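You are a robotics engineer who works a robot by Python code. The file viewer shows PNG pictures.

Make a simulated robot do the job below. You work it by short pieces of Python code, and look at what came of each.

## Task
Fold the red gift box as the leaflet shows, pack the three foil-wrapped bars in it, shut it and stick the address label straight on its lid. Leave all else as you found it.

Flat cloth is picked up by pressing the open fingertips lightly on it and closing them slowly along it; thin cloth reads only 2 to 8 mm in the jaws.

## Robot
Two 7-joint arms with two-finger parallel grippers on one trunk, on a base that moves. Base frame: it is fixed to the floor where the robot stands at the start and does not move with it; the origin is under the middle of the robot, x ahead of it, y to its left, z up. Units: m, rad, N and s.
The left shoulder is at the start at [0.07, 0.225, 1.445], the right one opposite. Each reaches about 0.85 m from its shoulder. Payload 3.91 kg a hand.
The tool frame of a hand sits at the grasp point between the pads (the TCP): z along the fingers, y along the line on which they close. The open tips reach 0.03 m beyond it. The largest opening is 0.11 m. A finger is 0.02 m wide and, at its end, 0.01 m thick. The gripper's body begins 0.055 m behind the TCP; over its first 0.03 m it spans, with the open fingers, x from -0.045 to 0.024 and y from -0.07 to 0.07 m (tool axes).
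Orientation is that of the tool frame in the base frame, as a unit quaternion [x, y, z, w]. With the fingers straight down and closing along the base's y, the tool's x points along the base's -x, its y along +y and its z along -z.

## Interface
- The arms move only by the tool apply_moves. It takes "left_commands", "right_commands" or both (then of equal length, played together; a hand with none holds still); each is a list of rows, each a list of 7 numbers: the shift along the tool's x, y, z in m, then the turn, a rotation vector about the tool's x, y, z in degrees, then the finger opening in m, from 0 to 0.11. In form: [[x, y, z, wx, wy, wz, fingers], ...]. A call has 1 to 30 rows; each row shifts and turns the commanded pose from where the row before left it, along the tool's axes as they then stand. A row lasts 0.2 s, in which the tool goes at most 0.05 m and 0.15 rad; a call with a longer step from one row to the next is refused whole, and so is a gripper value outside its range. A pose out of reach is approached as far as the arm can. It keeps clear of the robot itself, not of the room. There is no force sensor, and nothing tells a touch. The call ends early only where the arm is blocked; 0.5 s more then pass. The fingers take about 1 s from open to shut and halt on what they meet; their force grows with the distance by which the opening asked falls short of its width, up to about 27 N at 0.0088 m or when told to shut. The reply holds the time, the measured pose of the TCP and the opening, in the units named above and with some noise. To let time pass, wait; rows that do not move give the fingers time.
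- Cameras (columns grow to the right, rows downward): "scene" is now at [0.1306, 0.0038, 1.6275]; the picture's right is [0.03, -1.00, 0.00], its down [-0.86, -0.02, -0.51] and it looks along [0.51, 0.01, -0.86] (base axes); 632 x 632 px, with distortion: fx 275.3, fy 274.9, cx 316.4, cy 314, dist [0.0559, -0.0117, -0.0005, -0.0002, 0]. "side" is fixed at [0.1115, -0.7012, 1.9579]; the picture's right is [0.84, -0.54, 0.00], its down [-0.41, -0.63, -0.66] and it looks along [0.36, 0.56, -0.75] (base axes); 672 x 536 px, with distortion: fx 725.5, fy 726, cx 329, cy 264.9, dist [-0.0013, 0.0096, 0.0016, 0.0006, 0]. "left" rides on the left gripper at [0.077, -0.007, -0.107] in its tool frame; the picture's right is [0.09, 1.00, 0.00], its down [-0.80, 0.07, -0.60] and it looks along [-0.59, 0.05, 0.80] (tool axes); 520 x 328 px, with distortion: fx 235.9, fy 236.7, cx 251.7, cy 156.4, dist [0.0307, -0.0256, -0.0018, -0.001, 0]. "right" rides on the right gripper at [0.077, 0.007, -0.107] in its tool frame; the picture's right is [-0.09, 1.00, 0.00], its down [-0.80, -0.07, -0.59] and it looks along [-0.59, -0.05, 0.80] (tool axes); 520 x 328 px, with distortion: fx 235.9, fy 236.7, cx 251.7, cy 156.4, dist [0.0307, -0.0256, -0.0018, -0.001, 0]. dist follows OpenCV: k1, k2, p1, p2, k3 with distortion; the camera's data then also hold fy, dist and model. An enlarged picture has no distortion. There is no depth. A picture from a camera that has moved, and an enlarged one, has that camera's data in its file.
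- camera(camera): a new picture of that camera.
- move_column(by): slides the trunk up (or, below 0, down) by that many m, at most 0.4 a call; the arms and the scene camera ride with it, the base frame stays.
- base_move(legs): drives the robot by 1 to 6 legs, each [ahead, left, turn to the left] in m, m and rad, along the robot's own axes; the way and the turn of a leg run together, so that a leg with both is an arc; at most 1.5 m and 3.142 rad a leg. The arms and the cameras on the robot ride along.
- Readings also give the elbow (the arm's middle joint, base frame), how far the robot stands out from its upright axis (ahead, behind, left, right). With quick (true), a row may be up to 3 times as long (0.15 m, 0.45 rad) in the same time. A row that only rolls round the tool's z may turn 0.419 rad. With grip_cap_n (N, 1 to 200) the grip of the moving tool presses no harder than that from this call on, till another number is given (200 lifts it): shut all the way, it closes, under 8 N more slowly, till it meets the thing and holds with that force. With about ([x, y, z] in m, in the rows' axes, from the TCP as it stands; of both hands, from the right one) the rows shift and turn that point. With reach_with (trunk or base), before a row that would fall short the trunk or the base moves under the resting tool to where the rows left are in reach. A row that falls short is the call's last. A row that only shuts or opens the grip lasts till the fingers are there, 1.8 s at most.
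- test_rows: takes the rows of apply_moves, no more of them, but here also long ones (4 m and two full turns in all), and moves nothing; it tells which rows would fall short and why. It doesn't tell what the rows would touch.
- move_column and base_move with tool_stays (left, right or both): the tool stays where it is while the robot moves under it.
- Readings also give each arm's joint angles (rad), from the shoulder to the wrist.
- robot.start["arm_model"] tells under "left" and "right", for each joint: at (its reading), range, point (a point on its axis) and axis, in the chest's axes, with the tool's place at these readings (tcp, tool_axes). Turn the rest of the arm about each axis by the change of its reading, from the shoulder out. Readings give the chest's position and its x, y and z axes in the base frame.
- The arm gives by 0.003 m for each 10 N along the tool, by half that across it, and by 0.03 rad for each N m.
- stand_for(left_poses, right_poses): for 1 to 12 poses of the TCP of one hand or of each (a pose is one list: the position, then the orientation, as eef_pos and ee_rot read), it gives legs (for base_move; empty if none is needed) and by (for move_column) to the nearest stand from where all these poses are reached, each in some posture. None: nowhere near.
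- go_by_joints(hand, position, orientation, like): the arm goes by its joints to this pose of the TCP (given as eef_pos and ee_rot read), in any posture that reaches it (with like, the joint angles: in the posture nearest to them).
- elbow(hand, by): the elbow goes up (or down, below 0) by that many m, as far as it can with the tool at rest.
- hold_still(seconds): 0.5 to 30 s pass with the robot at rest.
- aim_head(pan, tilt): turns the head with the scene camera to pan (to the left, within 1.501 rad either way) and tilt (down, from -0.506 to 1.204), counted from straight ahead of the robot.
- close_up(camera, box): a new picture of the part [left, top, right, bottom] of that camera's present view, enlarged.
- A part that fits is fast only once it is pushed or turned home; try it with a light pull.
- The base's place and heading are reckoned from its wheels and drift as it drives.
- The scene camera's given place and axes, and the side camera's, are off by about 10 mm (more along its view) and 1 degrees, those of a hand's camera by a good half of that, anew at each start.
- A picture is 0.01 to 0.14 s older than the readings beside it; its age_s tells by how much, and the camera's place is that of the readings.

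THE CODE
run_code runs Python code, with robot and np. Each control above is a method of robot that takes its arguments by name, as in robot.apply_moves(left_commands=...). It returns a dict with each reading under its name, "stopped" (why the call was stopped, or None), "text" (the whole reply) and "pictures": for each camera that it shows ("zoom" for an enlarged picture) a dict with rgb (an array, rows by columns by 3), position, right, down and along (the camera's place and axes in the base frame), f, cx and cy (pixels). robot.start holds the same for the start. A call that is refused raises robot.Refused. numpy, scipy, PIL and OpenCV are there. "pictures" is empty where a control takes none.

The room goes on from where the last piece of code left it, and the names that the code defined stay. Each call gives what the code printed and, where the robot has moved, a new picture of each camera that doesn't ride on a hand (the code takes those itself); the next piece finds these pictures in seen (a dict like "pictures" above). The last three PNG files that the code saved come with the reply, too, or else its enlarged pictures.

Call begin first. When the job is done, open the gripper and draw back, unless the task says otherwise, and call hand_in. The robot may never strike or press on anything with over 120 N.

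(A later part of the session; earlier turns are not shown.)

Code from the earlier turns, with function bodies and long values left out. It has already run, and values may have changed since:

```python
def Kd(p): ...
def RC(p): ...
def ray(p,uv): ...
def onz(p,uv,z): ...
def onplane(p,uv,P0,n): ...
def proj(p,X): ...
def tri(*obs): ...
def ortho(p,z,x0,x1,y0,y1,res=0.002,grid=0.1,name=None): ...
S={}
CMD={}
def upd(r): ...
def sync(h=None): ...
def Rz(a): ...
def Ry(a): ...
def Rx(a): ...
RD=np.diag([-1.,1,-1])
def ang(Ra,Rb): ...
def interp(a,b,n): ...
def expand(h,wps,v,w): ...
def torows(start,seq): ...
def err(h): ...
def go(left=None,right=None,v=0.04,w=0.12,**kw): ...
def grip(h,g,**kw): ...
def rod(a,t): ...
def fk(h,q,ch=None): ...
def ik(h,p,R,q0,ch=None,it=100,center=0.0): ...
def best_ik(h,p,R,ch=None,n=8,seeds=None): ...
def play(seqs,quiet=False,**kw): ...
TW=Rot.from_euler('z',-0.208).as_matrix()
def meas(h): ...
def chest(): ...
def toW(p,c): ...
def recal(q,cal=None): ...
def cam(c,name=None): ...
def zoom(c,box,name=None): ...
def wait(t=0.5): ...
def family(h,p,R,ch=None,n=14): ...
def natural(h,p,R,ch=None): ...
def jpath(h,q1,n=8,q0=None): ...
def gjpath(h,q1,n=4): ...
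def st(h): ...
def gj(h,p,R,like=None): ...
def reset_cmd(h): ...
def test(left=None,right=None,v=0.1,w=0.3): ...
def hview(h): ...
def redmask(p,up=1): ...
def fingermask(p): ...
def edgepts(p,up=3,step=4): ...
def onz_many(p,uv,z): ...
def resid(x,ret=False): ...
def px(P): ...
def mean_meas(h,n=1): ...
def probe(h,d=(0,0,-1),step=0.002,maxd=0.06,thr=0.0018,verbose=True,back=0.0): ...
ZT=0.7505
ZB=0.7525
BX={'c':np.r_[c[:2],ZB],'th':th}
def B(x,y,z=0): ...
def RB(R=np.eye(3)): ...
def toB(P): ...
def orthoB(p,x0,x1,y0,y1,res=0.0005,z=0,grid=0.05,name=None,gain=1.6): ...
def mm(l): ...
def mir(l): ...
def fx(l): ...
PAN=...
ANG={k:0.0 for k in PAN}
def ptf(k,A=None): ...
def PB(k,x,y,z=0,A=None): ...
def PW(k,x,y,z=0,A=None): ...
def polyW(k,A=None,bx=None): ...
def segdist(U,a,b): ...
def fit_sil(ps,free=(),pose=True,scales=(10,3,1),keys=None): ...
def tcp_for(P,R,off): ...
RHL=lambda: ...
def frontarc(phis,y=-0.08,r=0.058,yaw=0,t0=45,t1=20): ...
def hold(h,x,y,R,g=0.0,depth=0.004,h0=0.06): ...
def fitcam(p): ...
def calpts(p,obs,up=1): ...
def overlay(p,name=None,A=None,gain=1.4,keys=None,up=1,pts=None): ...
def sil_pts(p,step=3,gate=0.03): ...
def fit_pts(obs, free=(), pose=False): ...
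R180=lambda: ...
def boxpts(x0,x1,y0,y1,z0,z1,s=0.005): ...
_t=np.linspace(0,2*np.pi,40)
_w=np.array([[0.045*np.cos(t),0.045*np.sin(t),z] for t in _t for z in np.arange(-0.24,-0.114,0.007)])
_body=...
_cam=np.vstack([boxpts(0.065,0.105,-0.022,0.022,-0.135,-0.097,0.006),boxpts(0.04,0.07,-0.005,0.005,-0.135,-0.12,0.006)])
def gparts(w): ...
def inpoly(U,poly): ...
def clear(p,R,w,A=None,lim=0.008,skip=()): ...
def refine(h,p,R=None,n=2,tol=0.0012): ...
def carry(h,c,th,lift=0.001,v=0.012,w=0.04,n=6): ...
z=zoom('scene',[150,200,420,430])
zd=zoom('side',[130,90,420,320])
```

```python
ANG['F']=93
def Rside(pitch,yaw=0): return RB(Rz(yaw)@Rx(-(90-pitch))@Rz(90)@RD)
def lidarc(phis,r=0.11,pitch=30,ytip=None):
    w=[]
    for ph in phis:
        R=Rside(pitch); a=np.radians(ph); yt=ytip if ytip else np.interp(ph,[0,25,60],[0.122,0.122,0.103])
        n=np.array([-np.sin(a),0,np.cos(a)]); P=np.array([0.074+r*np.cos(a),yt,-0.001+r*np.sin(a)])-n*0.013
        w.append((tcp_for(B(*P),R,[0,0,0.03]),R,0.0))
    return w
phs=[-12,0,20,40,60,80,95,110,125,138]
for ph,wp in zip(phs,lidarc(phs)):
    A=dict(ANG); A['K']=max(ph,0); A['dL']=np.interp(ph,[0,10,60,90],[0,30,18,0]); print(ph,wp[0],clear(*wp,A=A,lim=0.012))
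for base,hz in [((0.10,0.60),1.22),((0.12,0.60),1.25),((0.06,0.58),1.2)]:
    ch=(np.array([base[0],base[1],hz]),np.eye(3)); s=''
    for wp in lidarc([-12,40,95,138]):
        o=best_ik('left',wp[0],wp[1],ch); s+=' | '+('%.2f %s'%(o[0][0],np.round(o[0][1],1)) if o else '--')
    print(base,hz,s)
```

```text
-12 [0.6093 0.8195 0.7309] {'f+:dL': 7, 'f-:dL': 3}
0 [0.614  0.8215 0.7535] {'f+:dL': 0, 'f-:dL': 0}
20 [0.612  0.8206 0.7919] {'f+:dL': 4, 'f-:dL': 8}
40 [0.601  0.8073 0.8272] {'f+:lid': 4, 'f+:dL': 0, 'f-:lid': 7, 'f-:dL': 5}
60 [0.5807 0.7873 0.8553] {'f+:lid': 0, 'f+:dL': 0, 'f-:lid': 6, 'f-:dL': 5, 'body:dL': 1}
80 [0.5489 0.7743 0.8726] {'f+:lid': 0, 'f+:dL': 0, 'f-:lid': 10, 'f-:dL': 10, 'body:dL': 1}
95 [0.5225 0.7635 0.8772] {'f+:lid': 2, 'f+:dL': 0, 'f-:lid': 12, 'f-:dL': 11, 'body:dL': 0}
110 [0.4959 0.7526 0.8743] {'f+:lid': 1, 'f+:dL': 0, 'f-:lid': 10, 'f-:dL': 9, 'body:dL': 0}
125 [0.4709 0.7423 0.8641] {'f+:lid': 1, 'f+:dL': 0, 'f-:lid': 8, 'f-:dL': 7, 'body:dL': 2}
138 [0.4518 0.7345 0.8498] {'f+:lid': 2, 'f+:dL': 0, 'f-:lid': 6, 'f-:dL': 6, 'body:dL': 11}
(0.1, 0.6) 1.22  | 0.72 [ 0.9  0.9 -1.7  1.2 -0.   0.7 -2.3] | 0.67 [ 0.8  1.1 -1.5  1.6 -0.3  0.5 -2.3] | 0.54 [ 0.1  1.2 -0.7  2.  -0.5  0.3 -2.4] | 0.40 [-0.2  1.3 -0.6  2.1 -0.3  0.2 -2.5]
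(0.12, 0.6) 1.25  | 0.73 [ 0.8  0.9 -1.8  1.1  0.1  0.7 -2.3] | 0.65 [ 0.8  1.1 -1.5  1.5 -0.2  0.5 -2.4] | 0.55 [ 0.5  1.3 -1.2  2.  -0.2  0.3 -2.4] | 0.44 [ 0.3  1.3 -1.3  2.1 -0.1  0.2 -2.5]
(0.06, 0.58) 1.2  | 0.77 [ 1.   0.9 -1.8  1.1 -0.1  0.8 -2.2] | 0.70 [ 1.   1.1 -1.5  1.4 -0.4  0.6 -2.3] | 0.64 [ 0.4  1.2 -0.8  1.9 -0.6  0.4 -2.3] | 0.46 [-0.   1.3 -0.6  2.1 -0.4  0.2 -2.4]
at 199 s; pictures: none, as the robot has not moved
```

```python
def robpose():
    x,y,h=S['robot x, y, heading']; return TW.T@np.array([x,y,0]),np.degrees(h+0.208)
def drive(u,v,hd=0,**kw):
    p,h=robpose(); d=Rz(-h)@(np.array([u,v,0])-p); legs=[]
    if np.linalg.norm(d)>0.003: legs.append([float(d[0]),float(d[1]),0.0])
    if abs(hd-h)>0.5: legs.append([0.0,0.0,float(np.radians(hd-h))])
    r=upd(robot.base_move(legs=legs,**kw)); print('drive',r['stopped'],robpose()); wait(0.5)
    if 'tool_stays' not in kw: sync()
def column(z,**kw):
    r=upd(robot.move_column(by=float(z-S['chest position'][2]),**kw)); wait(0.5); print('column',r['stopped'],S['chest position'][2])
    if 'tool_stays' not in kw: sync()
go(left=[([0.50,0.80,0.97],RB(Rz(-150)@RD),0.0)],right=[([0.40,0.30,0.93],Ry(-15)@RD)])
drive(0.07,0.58); column(1.225)
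reset_cmd('left'); reset_cmd('right'); st('left'); st('right')
z=zoom('scene',[150,200,460,430]); fit_sil([z]); overlay(z,'a.png')
w0=lidarc([-12])[0]
LP=[(B(0.20,0.23,0.12),RB(Rz(-210)@RD)),(B(0.20,0.23,0.10),RB(Rx(-30)@Rz(-270)@RD)),(B(0.19,0.23,0.06),w0[1]),(w0[0]+RB()@[0,0.05,0],w0[1])]
test(left=LP+lidarc(phs))
test(right=[(B(-0.045,-0.03,0.12),RB(RD),0.11),(B(-0.045,-0.03,0.025),RB(RD),0.11)])
```

```text
left pos [0.5015 0.7988 0.968 ] err mm [ 1.5 -1.2 -2. ] deg [-0.  -0.2 -0.1] w 0.0 t 204.3
right pos [0.4006 0.3035 0.931 ] err mm [0.6 3.5 1. ] deg [-0.1  0.2  0.2] w 0.0 t 204.3
drive None (array([0.0696, 0.5775, 0.    ]), np.float64(0.0))
column None 1.2253
left [0.5766 0.8692 0.9026] err [ 1.3 -1.   1.1] [ 0.06 -0.1   0.  ]
Traceback (most recent call last):
  File "code40", line 15, in <module>
    reset_cmd('left'); reset_cmd('right'); st('left'); st('right')
                       ~~~~~~~~~^^^^^^^^^
  File "code18", line 8, in reset_cmd
    p,R=meas(h); gj(h,p,R,S[h+'_joint angles'])
                 ~~^^^^^^^^^^^^^^^^^^^^^^^^^^^^
  File "code18", line 4, in gj
    r=upd(robot.go_by_joints(hand=h,position=[float(x) for x in TW@np.array(p)],orientation=[float(x) for x in Rot.from_matrix(TW@R).as_quat()],**kw))
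          ~~~~~~~~~~~~~~~~~~^^^^^^^^^^^^^^^^^^^^^^^^^^^^^^^^^^^^^^^^^^^^^^^^^^^^^^^^^^^^^^^^^^^^^^^^^^^^^^^^^^^^^^^^^^^^^^^^^^^^^^^^^^^^^^^^^^^^^^^^^
Refused: it found no way there; nothing moved
at 209 s; pictures: scene, side
```

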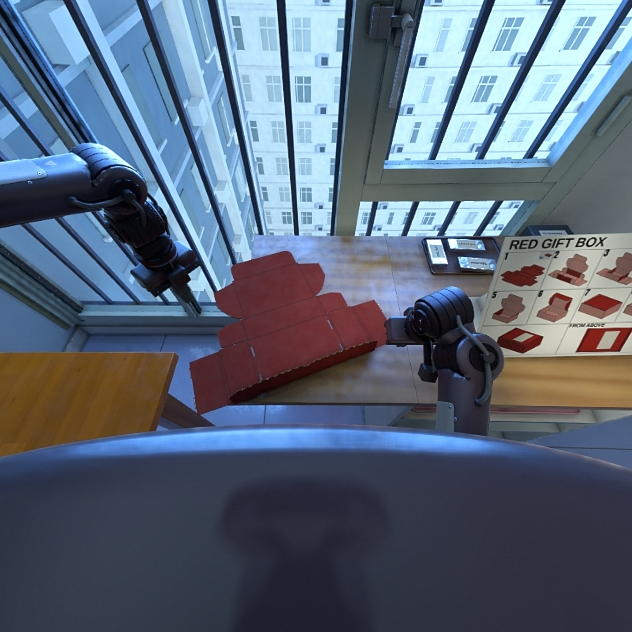

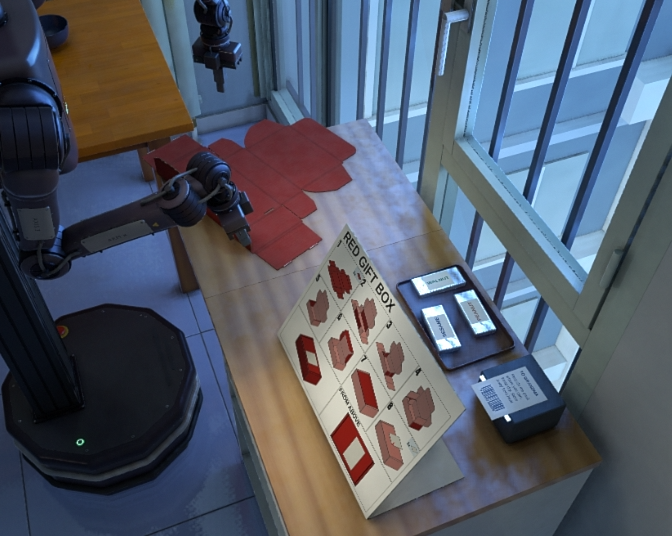

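```python
def reset_cmd(h):
    p,R=meas(h)
    try: gj(h,p,R,S[h+'_joint angles'])
    except robot.Refused: sync(h); print(h,'sync only')
sync('right'); st('left'); st('right')
z=zoom('scene',[150,200,460,430]); fit_sil([z]); overlay(z,'a.png')
w0=lidarc([-12])[0]
LP=[(B(0.20,0.23,0.12),RB(Rz(-210)@RD)),(B(0.20,0.23,0.10),RB(Rx(-30)@Rz(-270)@RD)),(B(0.19,0.23,0.06),w0[1]),(w0[0]+RB()@[0,0.05,0],w0[1])]
test(left=LP+lidarc(phs))
test(right=[(B(-0.045,-0.2,0.13),RB(RD),0.11),(B(-0.045,-0.03,0.13),RB(RD),0.11),(B(-0.045,-0.03,0.025),RB(RD),0.11)])
```

```text
left [ 1.72  0.88 -1.98  1.61 -1.27  0.08  0.06] elbow [0.3457 1.0254 1.2487] chest z 1.2247
right [-0.23 -0.18  0.14  2.21 -0.62 -1.72  0.41] elbow [0.0943 0.4067 0.9343] chest z 1.2247
box [0.502  0.6162 0.7525] 21.93 {} med 0.93
every row is in reach
right hand would fall short: row 2, 3, 4 (row 2: joint 6 at its end (1 is at the shoulder); short by 0.005 m and 0.035 rad; another posture of the arm reaches the last pose; with reach_with the robot looks for a place from which the rows are in reach)
at 209 s; pictures: scene, side, a.png
```

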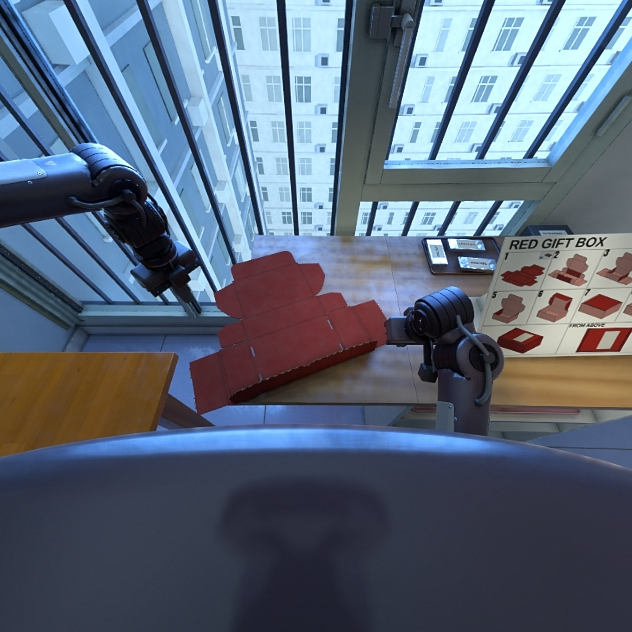

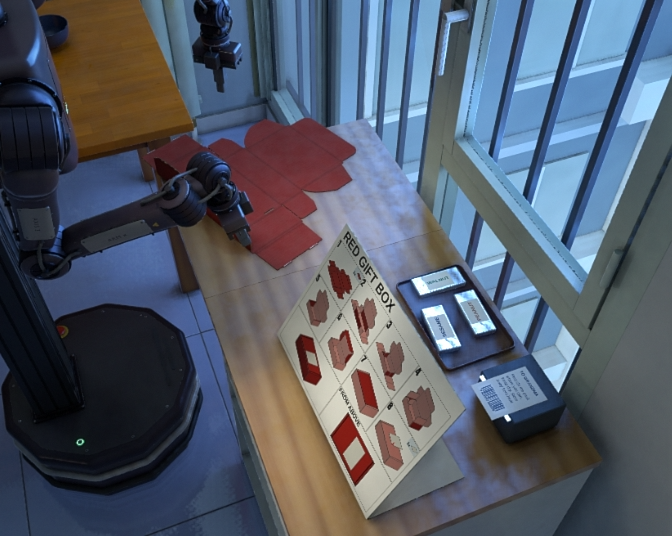

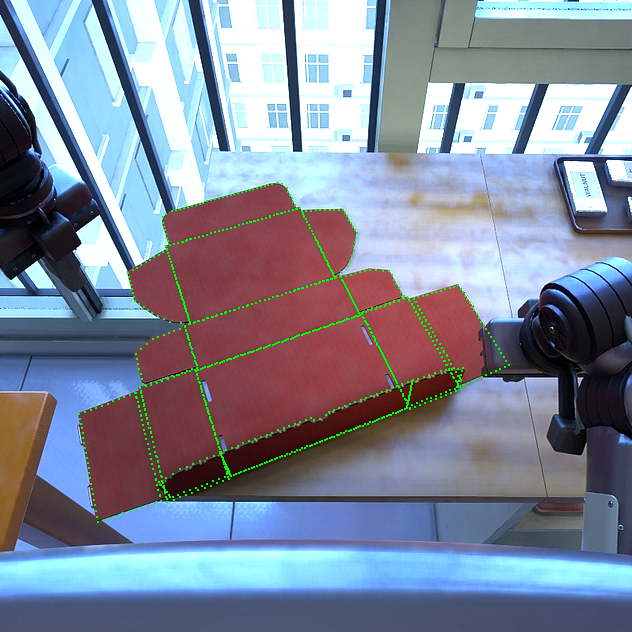

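```python
def tiplow(R,g):
    c=np.array([[sx*0.009,sy*(g/2+d),0.03] for sx in(-1,1) for sy in(-1,1) for d in (0,0.008)]); return -(c@R.T)[:,2].min()
def holdpose(x,y,R,g,z=0.0):
    t=R[:,2]*0.03; p=B(x,y,0)-t; p[2]=ZB+z+tiplow(R,g); return p
def hold(h,x,y,R,g=0.0,depth=0.006,h0=0.09,z=0.0):
    p=holdpose(x,y,R,g,z)
    go(**{h:[(p+[0,0,h0],R,g),(p+[0,0,0.01],R,g)]},quiet=True,v=0.03)
    e=err(h)[0]; e[2]=0
    go(**{h:[(p-[0,0,depth]-e,R,g)]},v=0.005)
Rh=RB(Ry(-12)@RD); p=holdpose(-0.033,-0.03,Rh,0.11)
A=dict(ANG);A['K']=105; print(clear(p,Rh,0.11,A,lim=0.015))
test(right=[(B(-0.045,-0.2,0.12),Rh,0.11),(p+[0,0,0.085],Rh),(p,Rh)])
go(right=[(B(-0.045,-0.2,0.12),Rh,0.11)]); hold('right',-0.033,-0.03,Rh,0.11,h0=0.085)
go(left=LP); st('left')
go(left=[w0],v=0.015); cam('left','b.png')
def lidarc(phis,r=0.11):
    w=[]
    for ph in phis:
        R=Rside(np.interp(ph,[20,60],[30,24])); a=np.radians(ph); yt=np.interp(ph,[0,25,60],[0.122,0.122,0.107])
        n=np.array([-np.sin(a),0,np.cos(a)]); P=np.array([0.074+r*np.cos(a),yt,-0.001+r*np.sin(a)])-n*0.013
        w.append((tcp_for(B(*P),R,[0,0,0.03]),R,0.0))
    return w
go(left=lidarc([0,10,20,30,40]),v=0.01)
ANG['K']=40; z=zoom('scene',[150,200,460,430]); overlay(z,'a.png'); zd=zoom('side',[130,50,420,300]); overlay(zd,'c.png')
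```

```text
{'f+:base': 0, 'f+:F': 11, 'f+:table': 2, 'f-:base': 0, 'f-:F': 11, 'f-:table': 2, 'body:F': 10}
every row is in reach
STOPPED stopped in row 1 (right hand): the arm was blocked (arm near the robot's body); the commanded pose is now the measured one
time_s: 209.9
left_eef_pos: [0.7438, 0.7312, 0.9027]
left_ee_rot: [0.939, 0.344, 0.0, 0.002]
left_gripper_width: 0.0
left_joint angles: [1.724, 0.881, -1.979, 1.607, -1.274, 0.086, 0.058]
left_elbow: [0.55, 0.9319, 1.2487]
right_eef_pos: [0.5411, 0.2686, 0.8644]
right_ee_rot: [0.101, 0.987, -0.014, 0.125]
right_gripper_width: 0.0174
right_joint angles: [-0.225, -0.175, 0.134, 2.206, -0.618, -1.73, 0.408]
right_elbow: [0.1763, 0.3785, 0.9343]
right joints allow a turn about the tool's z of: [3.491, -3.665]
trunk travel left (down, up): [-0.72, 0.22]
robot x, y, heading: [0.1872, 0.5506, -0.208]
stands out: [0.57, 0.265, 0.523, 0.288]
chest position: [0.1932, 0.5528, 1.2247]
chest axes: [[0.9785, -0.2061, -0.0033], [0.2061, 0.9785, -0.001], [0.0034, 0.0003, 1.0]]
head pan, tilt: [0.0, 0.998]
stopped in row 1 (right hand): the arm was blocked (arm near the robot's body); the commanded pose is now the measured one
right err [-0.0609 -0.0393 -0.0081] [  0.3384  -2.445  -21.7087]
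Traceback (most recent call last):
  File "code42", line 14, in <module>
    go(right=[(B(-0.045,-0.2,0.12),Rh,0.11)]); hold('right',-0.033,-0.03,Rh,0.11,h0=0.085)
    ~~^^^^^^^^^^^^^^^^^^^^^^^^^^^^^^^^^^^^^^^
  File "code7", line 58, in go
    return play(seqs,**kw)
  File "code10", line 15, in play
    raise RuntimeError('stopped')
RuntimeError: stopped
at 210 s; pictures: scene, side
```

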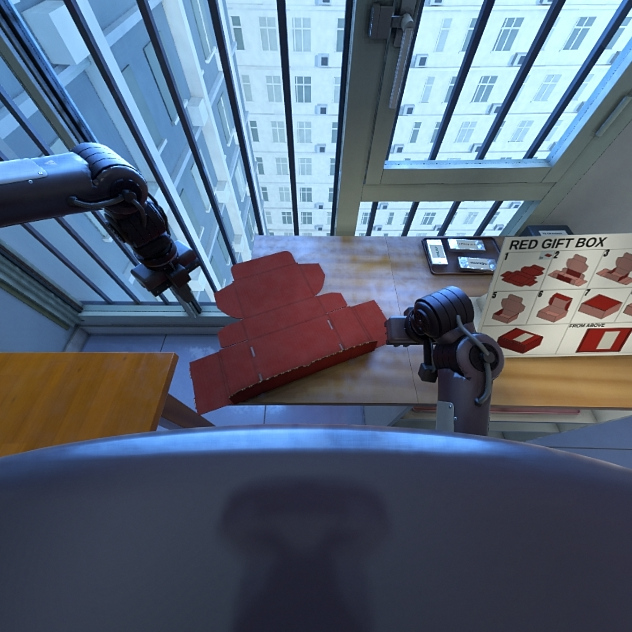

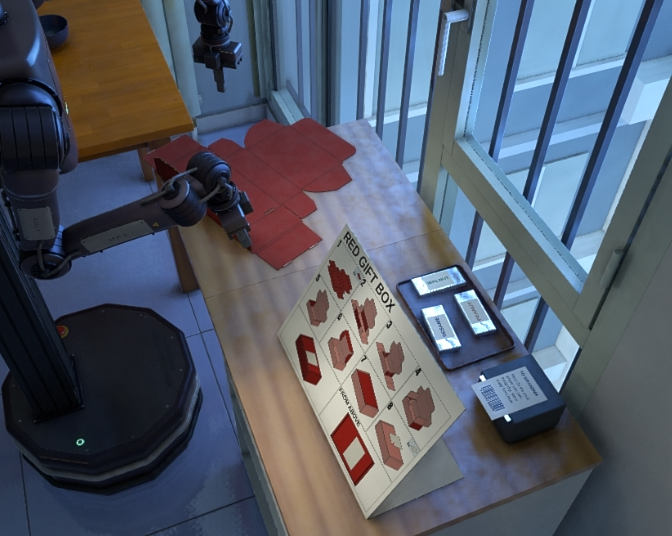

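```python
def elb(h,by):
    r=upd(robot.elbow(hand=h,by=float(by))); print(r['stopped']); st(h); print(np.round(err(h)[0]*1000,1),np.round(err(h)[1],1)); return r
r=elb('right',0.15); print(r['text'])
```

```text
None
right [-0.23 -0.18  0.13  2.21 -0.62 -1.72  0.41] elbow [0.0913 0.4021 0.9316] chest z 1.2247
[-0.3  0.1 -0.2] [ 0.1 -0.5 -0.1]
time_s: 211.1
left_eef_pos: [0.7438, 0.7312, 0.9027]
left_ee_rot: [0.939, 0.344, 0.0, 0.002]
left_gripper_width: 0.0
left_joint angles: [1.724, 0.881, -1.979, 1.607, -1.274, 0.086, 0.058]
left_elbow: [0.55, 0.9319, 1.2487]
right_eef_pos: [0.5408, 0.2688, 0.8642]
right_ee_rot: [0.102, 0.986, -0.014, 0.129]
right_gripper_width: 0.1099
right_joint angles: [-0.23, -0.175, 0.134, 2.21, -0.618, -1.721, 0.408]
right_elbow: [0.1724, 0.3746, 0.9316]
right hand out of reach, approached as far as the arm can: row 1
trunk travel left (down, up): [-0.72, 0.22]
robot x, y, heading: [0.1872, 0.5506, -0.208]
stands out: [0.57, 0.265, 0.523, 0.288]
chest position: [0.1932, 0.5527, 1.2247]
chest axes: [[0.9785, -0.2061, -0.0033], [0.2061, 0.9785, -0.0009], [0.0034, 0.0002, 1.0]]
head pan, tilt: [0.0, 0.998]
at 211 s; pictures: scene, side
```

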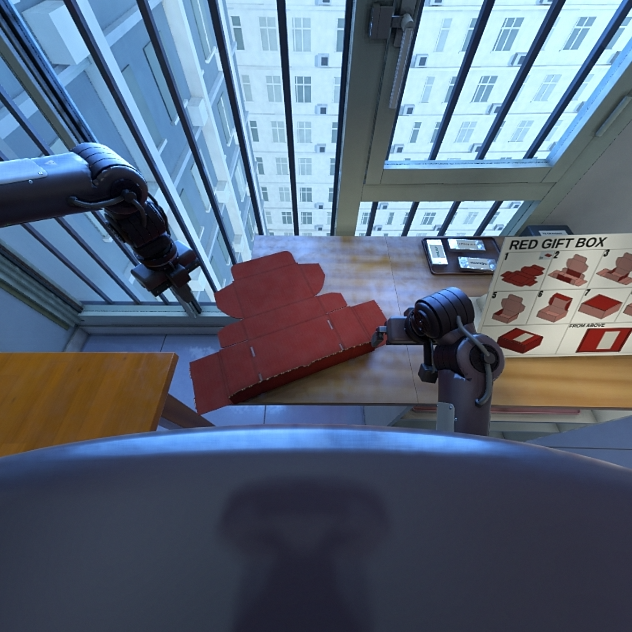

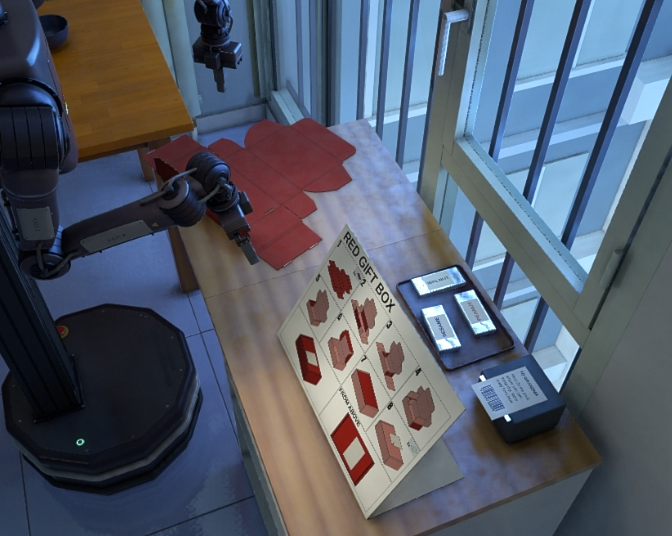

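```python
sync('right')
go(right=[([0.42,0.30,0.88],Rx(20)@Ry(-15)@RD,0.11)],v=0.02,w=0.06); st('right')
r=elb('right',0.15)
```

```text
STOPPED stopped in row 1 (right hand): the arm was blocked (arm near the robot's body); the commanded pose is now the measured one
time_s: 211.6
left_eef_pos: [0.7437, 0.7312, 0.9027]
left_ee_rot: [0.939, 0.344, 0.0, 0.002]
left_gripper_width: 0.0
left_joint angles: [1.724, 0.881, -1.979, 1.607, -1.274, 0.086, 0.058]
left_elbow: [0.55, 0.9319, 1.2487]
right_eef_pos: [0.5407, 0.2688, 0.8642]
right_ee_rot: [0.102, 0.986, -0.014, 0.129]
right_gripper_width: 0.1099
right_joint angles: [-0.23, -0.175, 0.136, 2.21, -0.618, -1.721, 0.408]
right_elbow: [0.1724, 0.3746, 0.9316]
right joints allow a turn about the tool's z of: [3.491, -3.665]
trunk travel left (down, up): [-0.72, 0.22]
robot x, y, heading: [0.1872, 0.5506, -0.208]
stands out: [0.57, 0.265, 0.523, 0.288]
chest position: [0.1932, 0.5528, 1.2247]
chest axes: [[0.9785, -0.2061, -0.0033], [0.2061, 0.9785, -0.001], [0.0034, 0.0003, 1.0]]
head pan, tilt: [0.0, 0.998]
stopped in row 1 (right hand): the arm was blocked (arm near the robot's body); the commanded pose is now the measured one
right err [ 0.0535  0.0747 -0.0158] [-20.0741   0.0672   0.1093]
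Traceback (most recent call last):
  File "code44", line 3, in <module>
    go(right=[([0.42,0.30,0.88],Rx(20)@Ry(-15)@RD,0.11)],v=0.02,w=0.06); st('right')
    ~~^^^^^^^^^^^^^^^^^^^^^^^^^^^^^^^^^^^^^^^^^^^^^^^^^^^^^^^^^^^^^^^^^
  File "code7", line 58, in go
    return play(seqs,**kw)
  File "code10", line 15, in play
    raise RuntimeError('stopped')
RuntimeError: stopped
at 212 s; pictures: scene, side
```

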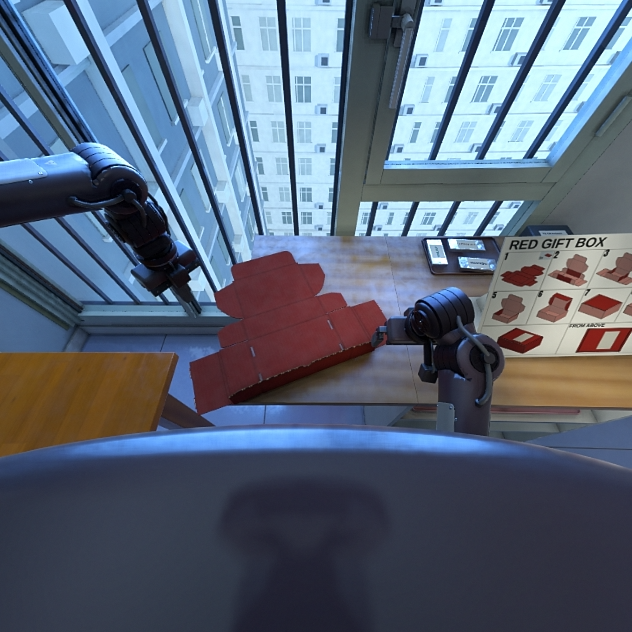

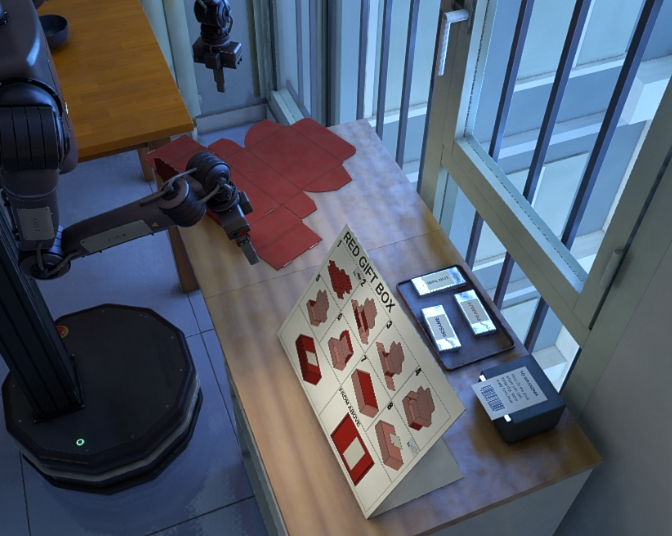

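```python
def try_go(h,wps,**kw):
    try:
        import io,contextlib
        with contextlib.redirect_stdout(io.StringIO()): go(**{h:wps},**kw)
        return True
    except RuntimeError: return False
q=np.array(S['right_joint angles']); p0,R0,_,_=fk('right',q)
for dq in ([0.15,0.15,0,-0.15,0,0,0],[0.0,0.15,0,0,0,0,0],[0.2,0,0,-0.2,0,0,0]):
    p1,R1,pts,_=fk('right',q+np.array(dq)); pm,Rm=meas('right'); tgt=(pm+p1-p0,R1@R0.T@Rm)
    print(dq,tgt[0]); sync('right')
    ok=try_go('right',[tgt],v=0.02,w=0.06); print(ok); st('right')
    if ok: break
```

```text
[0.15, 0.15, 0, -0.15, 0, 0, 0] [0.5185 0.3349 0.8603]
True
right [-0.08 -0.03  0.14  2.06 -0.62 -1.73  0.4 ] elbow [0.1357 0.359  0.9237] chest z 1.2247
at 213 s; pictures: scene, side
```

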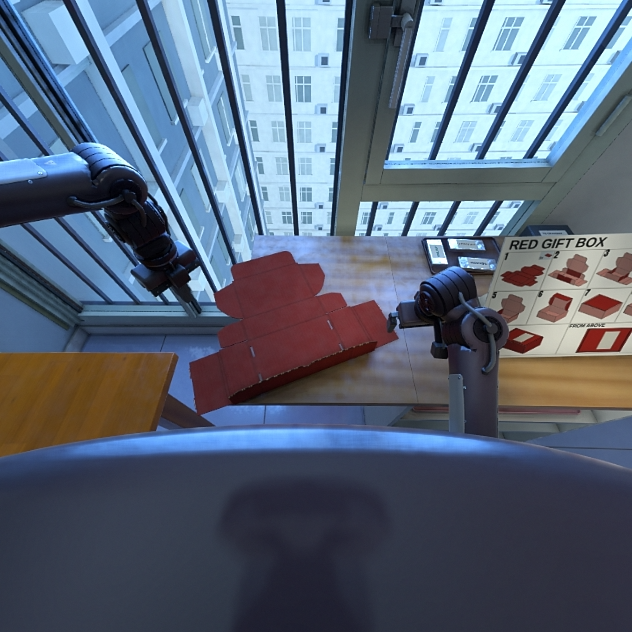

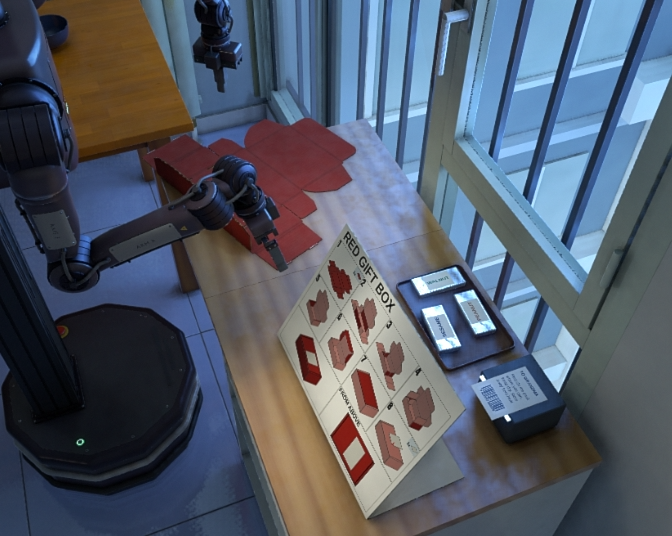

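```python
go(right=[([0.52,0.40,0.88],Rx(20)@Ry(-15)@RD,0.11)],v=0.02,w=0.06); st('right')
r=elb('right',0.2)
for z_,mg,q,el in family('right',p,Rh,None,24): print('  %.2f'%mg,np.round(q,2),np.round(el,2))
```

```text
STOPPED None
time_s: 213.5
left_eef_pos: [0.7438, 0.7311, 0.9027]
left_ee_rot: [0.939, 0.344, 0.001, 0.001]
left_gripper_width: 0.0
left_joint angles: [1.724, 0.881, -1.979, 1.609, -1.274, 0.084, 0.059]
left_elbow: [0.55, 0.9319, 1.2487]
right_eef_pos: [0.5775, 0.2214, 0.8617]
right_ee_rot: [0.078, 0.987, -0.069, 0.123]
right_gripper_width: 0.1099
right_joint angles: [-0.077, -0.042, 0.147, 2.059, -0.62, -1.726, 0.396]
right_elbow: [0.2079, 0.3254, 0.925]
right hand out of reach, approached as far as the arm can: row 1 (row 1: the arm would meet the robot's body; short by 0.008 m and 0.052 rad)
right joints allow a turn about the tool's z of: [3.665, 0.0]
trunk travel left (down, up): [-0.72, 0.22]
robot x, y, heading: [0.1872, 0.5506, -0.208]
stands out: [0.57, 0.265, 0.523, 0.313]
chest position: [0.1935, 0.5525, 1.2247]
chest axes: [[0.9785, -0.2061, -0.0035], [0.2061, 0.9785, -0.0008], [0.0036, 0.0001, 1.0]]
head pan, tilt: [0.0, 0.998]
right err [-0.0007 -0.0641 -0.0183] [-26.72    -0.2579   1.9953]
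Traceback (most recent call last):
  File "code46", line 2, in <module>
    go(right=[([0.52,0.40,0.88],Rx(20)@Ry(-15)@RD,0.11)],v=0.02,w=0.06); st('right')
    ~~^^^^^^^^^^^^^^^^^^^^^^^^^^^^^^^^^^^^^^^^^^^^^^^^^^^^^^^^^^^^^^^^^
  File "code7", line 58, in go
    return play(seqs,**kw)
  File "code10", line 15, in play
    raise RuntimeError('stopped')
RuntimeError: stopped
at 214 s; pictures: scene, side
```

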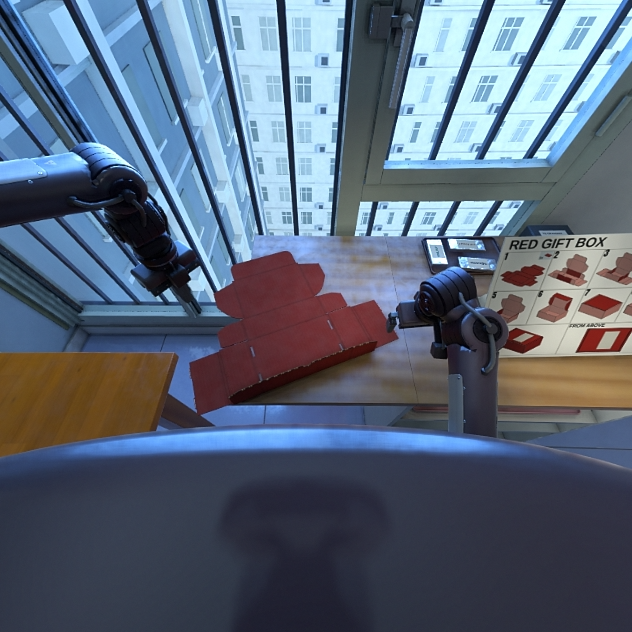

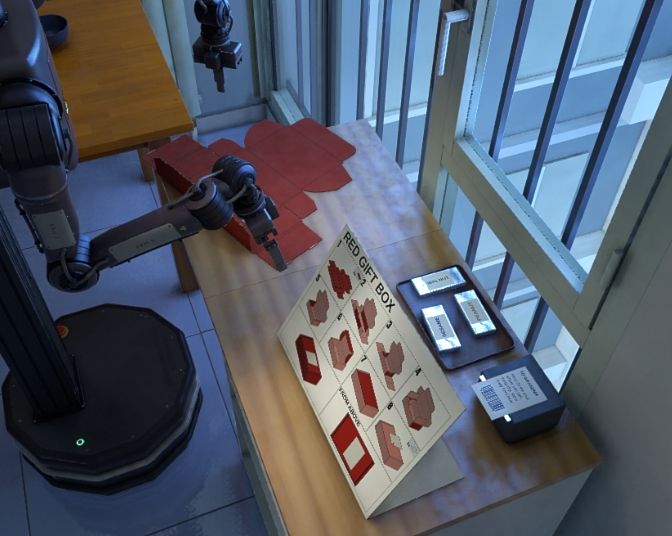

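```python
column(1.325)
pp=np.array([0.50,0.42,0.93]); Rp=Rx(15)@Ry(-15)@RD
fam=family('right',pp,Rp,None,30)
for z_,mg,q,el in fam: print('  %.2f'%mg,np.round(q,2),np.round(el,2))
print('hold pose'); ch=(chest()[0]-[0,0,0.1],chest()[1])
for z_,mg,q,el in family('right',p,Rh,ch,24): print('  %.2f'%mg,np.round(q,2),np.round(el,2))
```

```text
column the arm was blocked (arm near the robot's body); the commanded pose is now the measured one 1.2386
  0.14 [-0.08 -0.08 -0.14  2.2   0.47 -1.87 -0.27] [0.14 0.38 0.94]
  0.15 [-0.09 -0.15 -0.07  2.21  0.29 -1.86 -0.2 ] [0.13 0.4  0.94]
  0.05 [ 0.04  0.2  -0.37  2.16  1.05 -1.95 -0.52] [0.17 0.3  0.94]
  0.02 [ 0.09  0.27 -0.43  2.14  1.18 -1.99 -0.57] [0.19 0.28 0.95]
  0.02 [ 0.09  0.27 -0.43  2.14  1.18 -1.99 -0.57] [0.19 0.28 0.95]
  0.06 [-0.1  -0.35  0.09  2.21 -0.15 -1.85  0.01] [0.13 0.45 0.96]
  0.02 [-0.09 -0.38  0.12  2.21 -0.23 -1.86  0.04] [0.14 0.46 0.96]
  0.02 [-0.09 -0.38  0.12  2.21 -0.23 -1.86  0.04] [0.14 0.46 0.96]
  0.02 [ 0.74  0.94 -0.82  2.11 -1.45 -0.44  2.49] [0.28 0.12 1.11]
  0.02 [ 0.74  0.94 -0.82  2.11 -1.45 -0.44  2.49] [0.28 0.12 1.11]
  0.02 [ 0.74  0.94 -0.82  2.11 -1.45 -0.44  2.49] [0.28 0.12 1.11]
  0.03 [ 0.75  0.95 -0.83  2.11 -1.44 -0.44  2.49] [0.28 0.12 1.11]
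  0.08 [ 0.83  0.98 -0.92  2.12 -1.39 -0.41  2.51] [0.28 0.11 1.12]
  0.16 [ 0.97  1.02 -1.1   2.13 -1.3  -0.37  2.53] [0.29 0.11 1.15]
  0.02 [-1.13  2.22  0.81  2.18 -0.76 -0.15  2.74] [0.32 0.12 1.31]
  0.02 [-1.13  2.22  0.81  2.18 -0.75 -0.15  2.74] [0.32 0.12 1.31]
hold pose
  0.21 [ 0.06  0.05 -0.66  1.98  0.09 -1.79  0.2 ] [0.18 0.35 0.84]
  0.21 [ 0.06  0.05 -0.66  1.98  0.09 -1.79  0.2 ] [0.18 0.35 0.84]
  0.21 [ 0.08  0.07 -0.69  1.98  0.18 -1.8   0.14] [0.18 0.35 0.84]
  0.18 [-0.03 -0.16 -0.4   1.95 -0.66 -1.83  0.63] [0.15 0.41 0.84]
  0.13 [-0.03 -0.27 -0.29  1.92 -0.96 -1.87  0.79] [0.15 0.44 0.85]
  0.10 [-0.04 -0.3  -0.26  1.91 -1.04 -1.89  0.84] [0.15 0.45 0.85]
  0.02 [-0.03 -0.38 -0.19  1.88 -1.2  -1.93  0.92] [0.15 0.47 0.86]
  0.11 [ 0.36  0.21 -1.05  1.9   1.07 -1.89 -0.35] [0.25 0.31 0.86]
  0.10 [ 0.38  0.22 -1.08  1.89  1.12 -1.91 -0.38] [0.26 0.31 0.87]
  0.04 [ 1.29  0.36 -1.59  1.84 -1.42 -0.47  2.63] [0.42 0.27 1.06]
  0.21 [ 1.48  0.33 -1.8   1.87 -1.26 -0.35  2.7 ] [0.43 0.27 1.11]
at 215 s; pictures: scene, side
```

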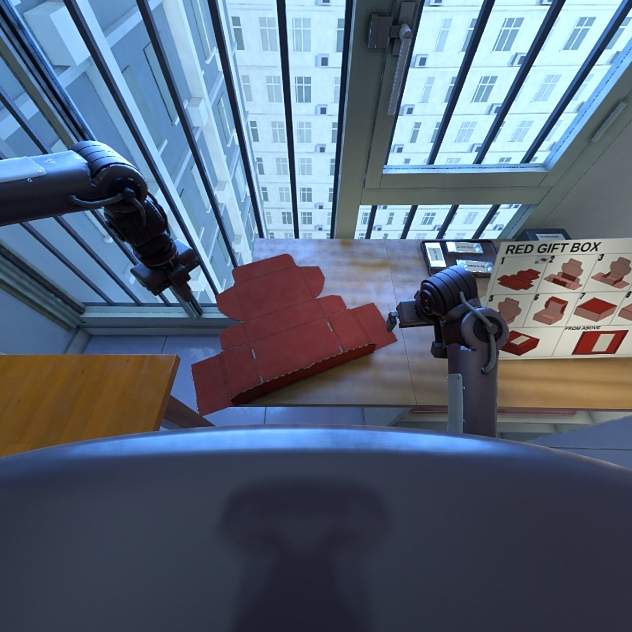

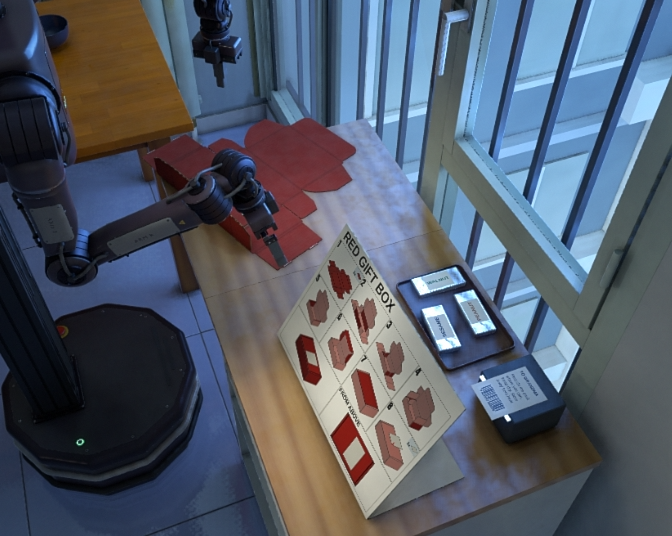

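```python
def jrows(h,q1,n=6,**kw):
    sync(h); q=np.array(S[h+'_joint angles']); p0,R0,_,_=fk(h,q); pm,Rm=meas(h); wps=[]
    for i in range(1,n+1):
        p1,R1,_,_=fk(h,q+(np.array(q1)-q)*i/n); wps.append((pm+p1-p0,R1@R0.T@Rm))
    ok=try_go(h,wps,**kw); print(ok); st(h); return ok
q1=np.array([0.2,0.45,-0.55,2.0,-0.3,-1.45,0.6]); jpath('right',q1,6)
```

```text
[0.52 0.34 0.88] [ 0.26 -0.1  -0.96] [0.14 0.36 0.94]
[0.54 0.36 0.89] [ 0.35 -0.11 -0.93] [0.15 0.34 0.94]
[0.56 0.38 0.91] [ 0.42 -0.11 -0.9 ] [0.17 0.32 0.94]
[0.57 0.4  0.92] [ 0.48 -0.11 -0.87] [0.18 0.3  0.95]
[0.58 0.42 0.92] [ 0.52 -0.1  -0.84] [0.19 0.28 0.95]
[0.59 0.43 0.92] [ 0.56 -0.1  -0.82] [0.2  0.25 0.96]
[0.59 0.44 0.91] [ 0.59 -0.1  -0.8 ] [0.21 0.23 0.97]
at 215 s; pictures: none, as the robot has not moved
```

```python
if jrows('right',q1,6,v=0.03,w=0.1):
    r=elb('right',0.2)
    test(right=[(B(-0.045,-0.2,0.14),Rh,0.11),(p+[0,0,0.085],Rh),(p,Rh)])
```

```text
True
right [ 0.22  0.44 -0.52  1.99 -0.52 -1.45  0.8 ] elbow [0.2214 0.2332 0.9744] chest z 1.2386
None
right [ 1.33  0.67 -1.64  1.92 -1.27 -0.88  2.37] elbow [0.382  0.1843 1.1755] chest z 1.236
[-0.5  1.9  1.7] [ 0.3 -0.2  0. ]
every row is in reach
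at 220 s; pictures: scene, side
```

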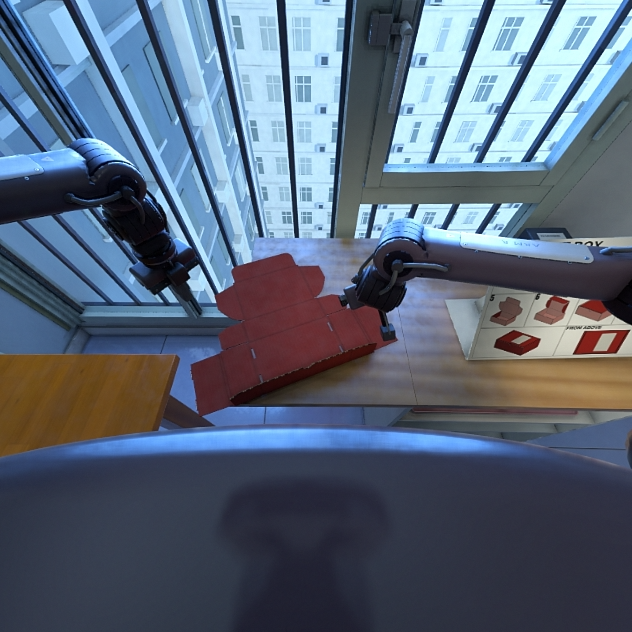

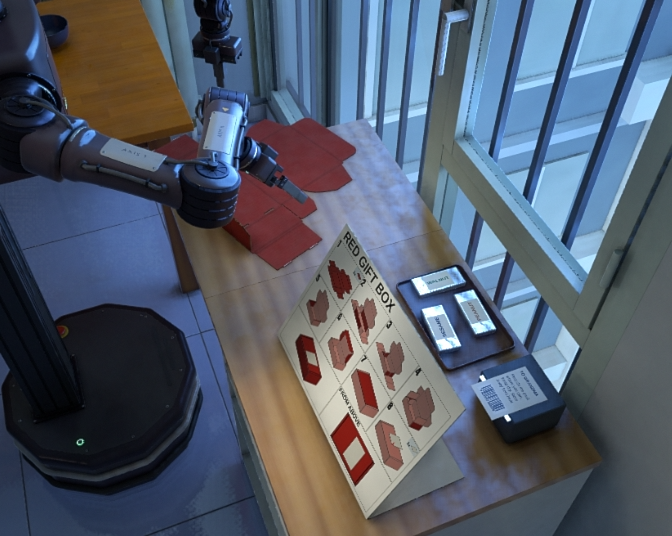

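```python
reset_cmd('right'); reset_cmd('left')
def lidarc(phis,r=0.11):
    w=[]
    for ph in phis:
        R=Rside(np.interp(ph,[20,60],[30,24])); a=np.radians(ph); yt=np.interp(ph,[0,25,60],[0.122,0.122,0.107])
        n=np.array([-np.sin(a),0,np.cos(a)]); P=np.array([0.074+r*np.cos(a),yt,-0.001+r*np.sin(a)])-n*0.013
        w.append((tcp_for(B(*P),R,[0,0,0.03]),R,0.0))
    return w
go(right=[(B(-0.045,-0.1,0.14),Rh,0.11)]); hold('right',-0.033,-0.03,Rh,0.11,h0=0.085); st('right')
go(left=LP); st('left')
go(left=[w0],v=0.015); cam('left','b.png')
go(left=lidarc([0,10,20,30,40]),v=0.01)
ANG['K']=40; z=zoom('scene',[150,200,460,430]); overlay(z,'a.png'); zd=zoom('side',[130,50,420,300]); overlay(zd,'c.png')
```

```text
right [0.5877 0.4462 0.9081] err [ 0.5 -0.6  0.6] [0.04 0.14 0.13]
left [0.5769 0.8697 0.9185] err [-0.5  0.6  1. ] [0. 0. 0.]
right pos [0.4971 0.5063 0.8921] err mm [-0.5 -0.4 -0.4] deg [-0.2  0.2  0. ] w 0.1099 t 224.0
right pos [0.4766 0.576  0.7836] err mm [-0.2  3.1  5.9] deg [0.1 0.  0. ] w 0.1098 t 226.6
right [ 1.25  0.32 -1.86  1.68 -1.08 -0.52  2.48] elbow [0.4145 0.2792 1.1426] chest z 1.239
left pos [0.5949 0.8673 0.7312] err mm [0.9 0.7 0.3] deg [-0.  -0.2  0.1] w 0.0 t 233.0
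left [ 0.87  0.86 -1.82  0.92  0.11  0.88 -2.2 ] elbow [0.2973 1.0186 1.1004] chest z 1.2423
left pos [0.6148 0.8192 0.7319] err mm [ 2.1 -1.1  1. ] deg [-0.2 -0.2 -0. ] w 0.0 t 234.2
left pos [0.6036 0.8141 0.8262] err mm [0.2 3.6 0.3] deg [ 0.3 -0.2  0.1] w 0.0 t 236.7
at 237 s; pictures: scene, side, b.png, a.png, c.png
```

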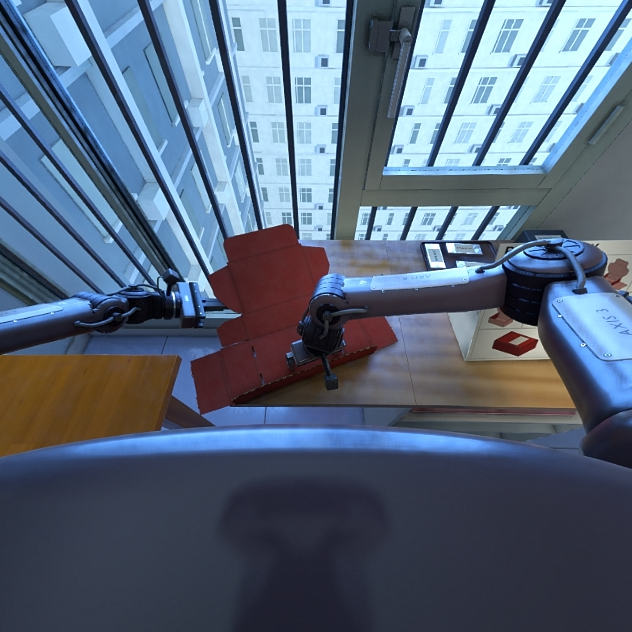

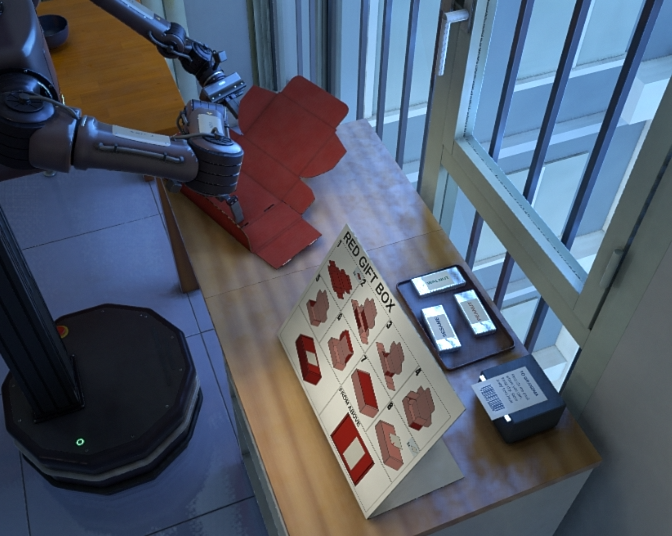

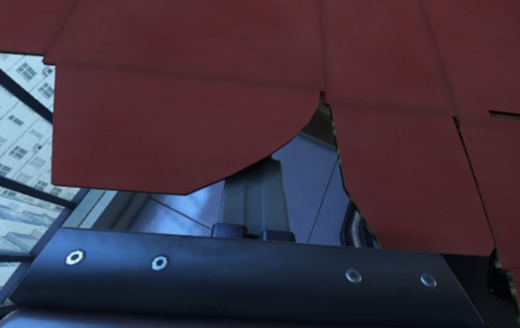

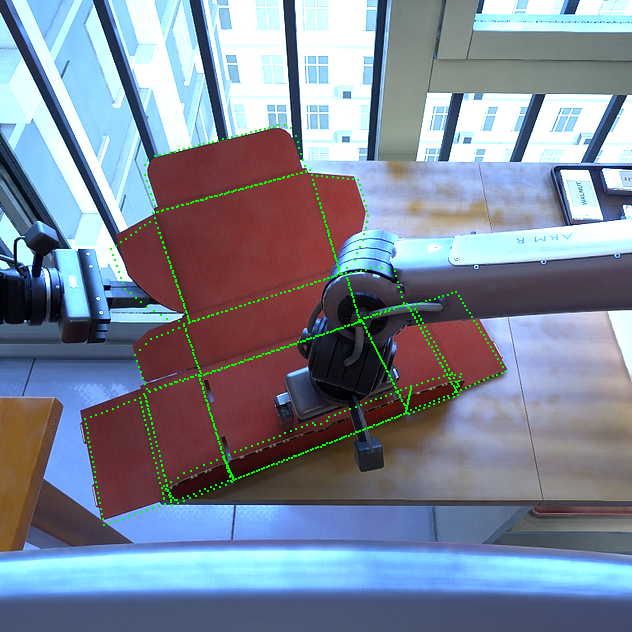

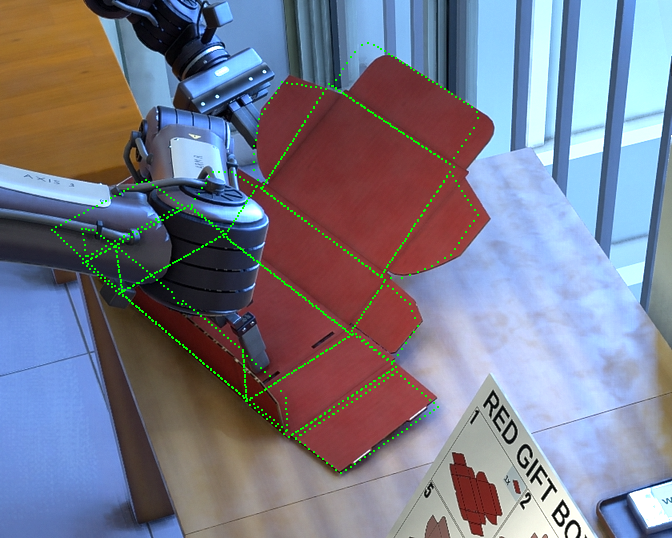

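```python
go(left=lidarc([50,60,70,80,90,100]),v=0.01)
ANG['K']=100; z=zoom('scene',[150,170,460,430]); overlay(z,'a.png'); zd=zoom('side',[100,20,400,290]); overlay(zd,'c.png'); overlay(cam('left'),'b.png')
```

```text
left pos [0.5156 0.766  0.8755] err mm [ 1.1 -0.2  1.2] deg [-0.1 -0.   0.1] w 0.0 t 239.4
at 239 s; pictures: scene, side, a.png, c.png, b.png
```

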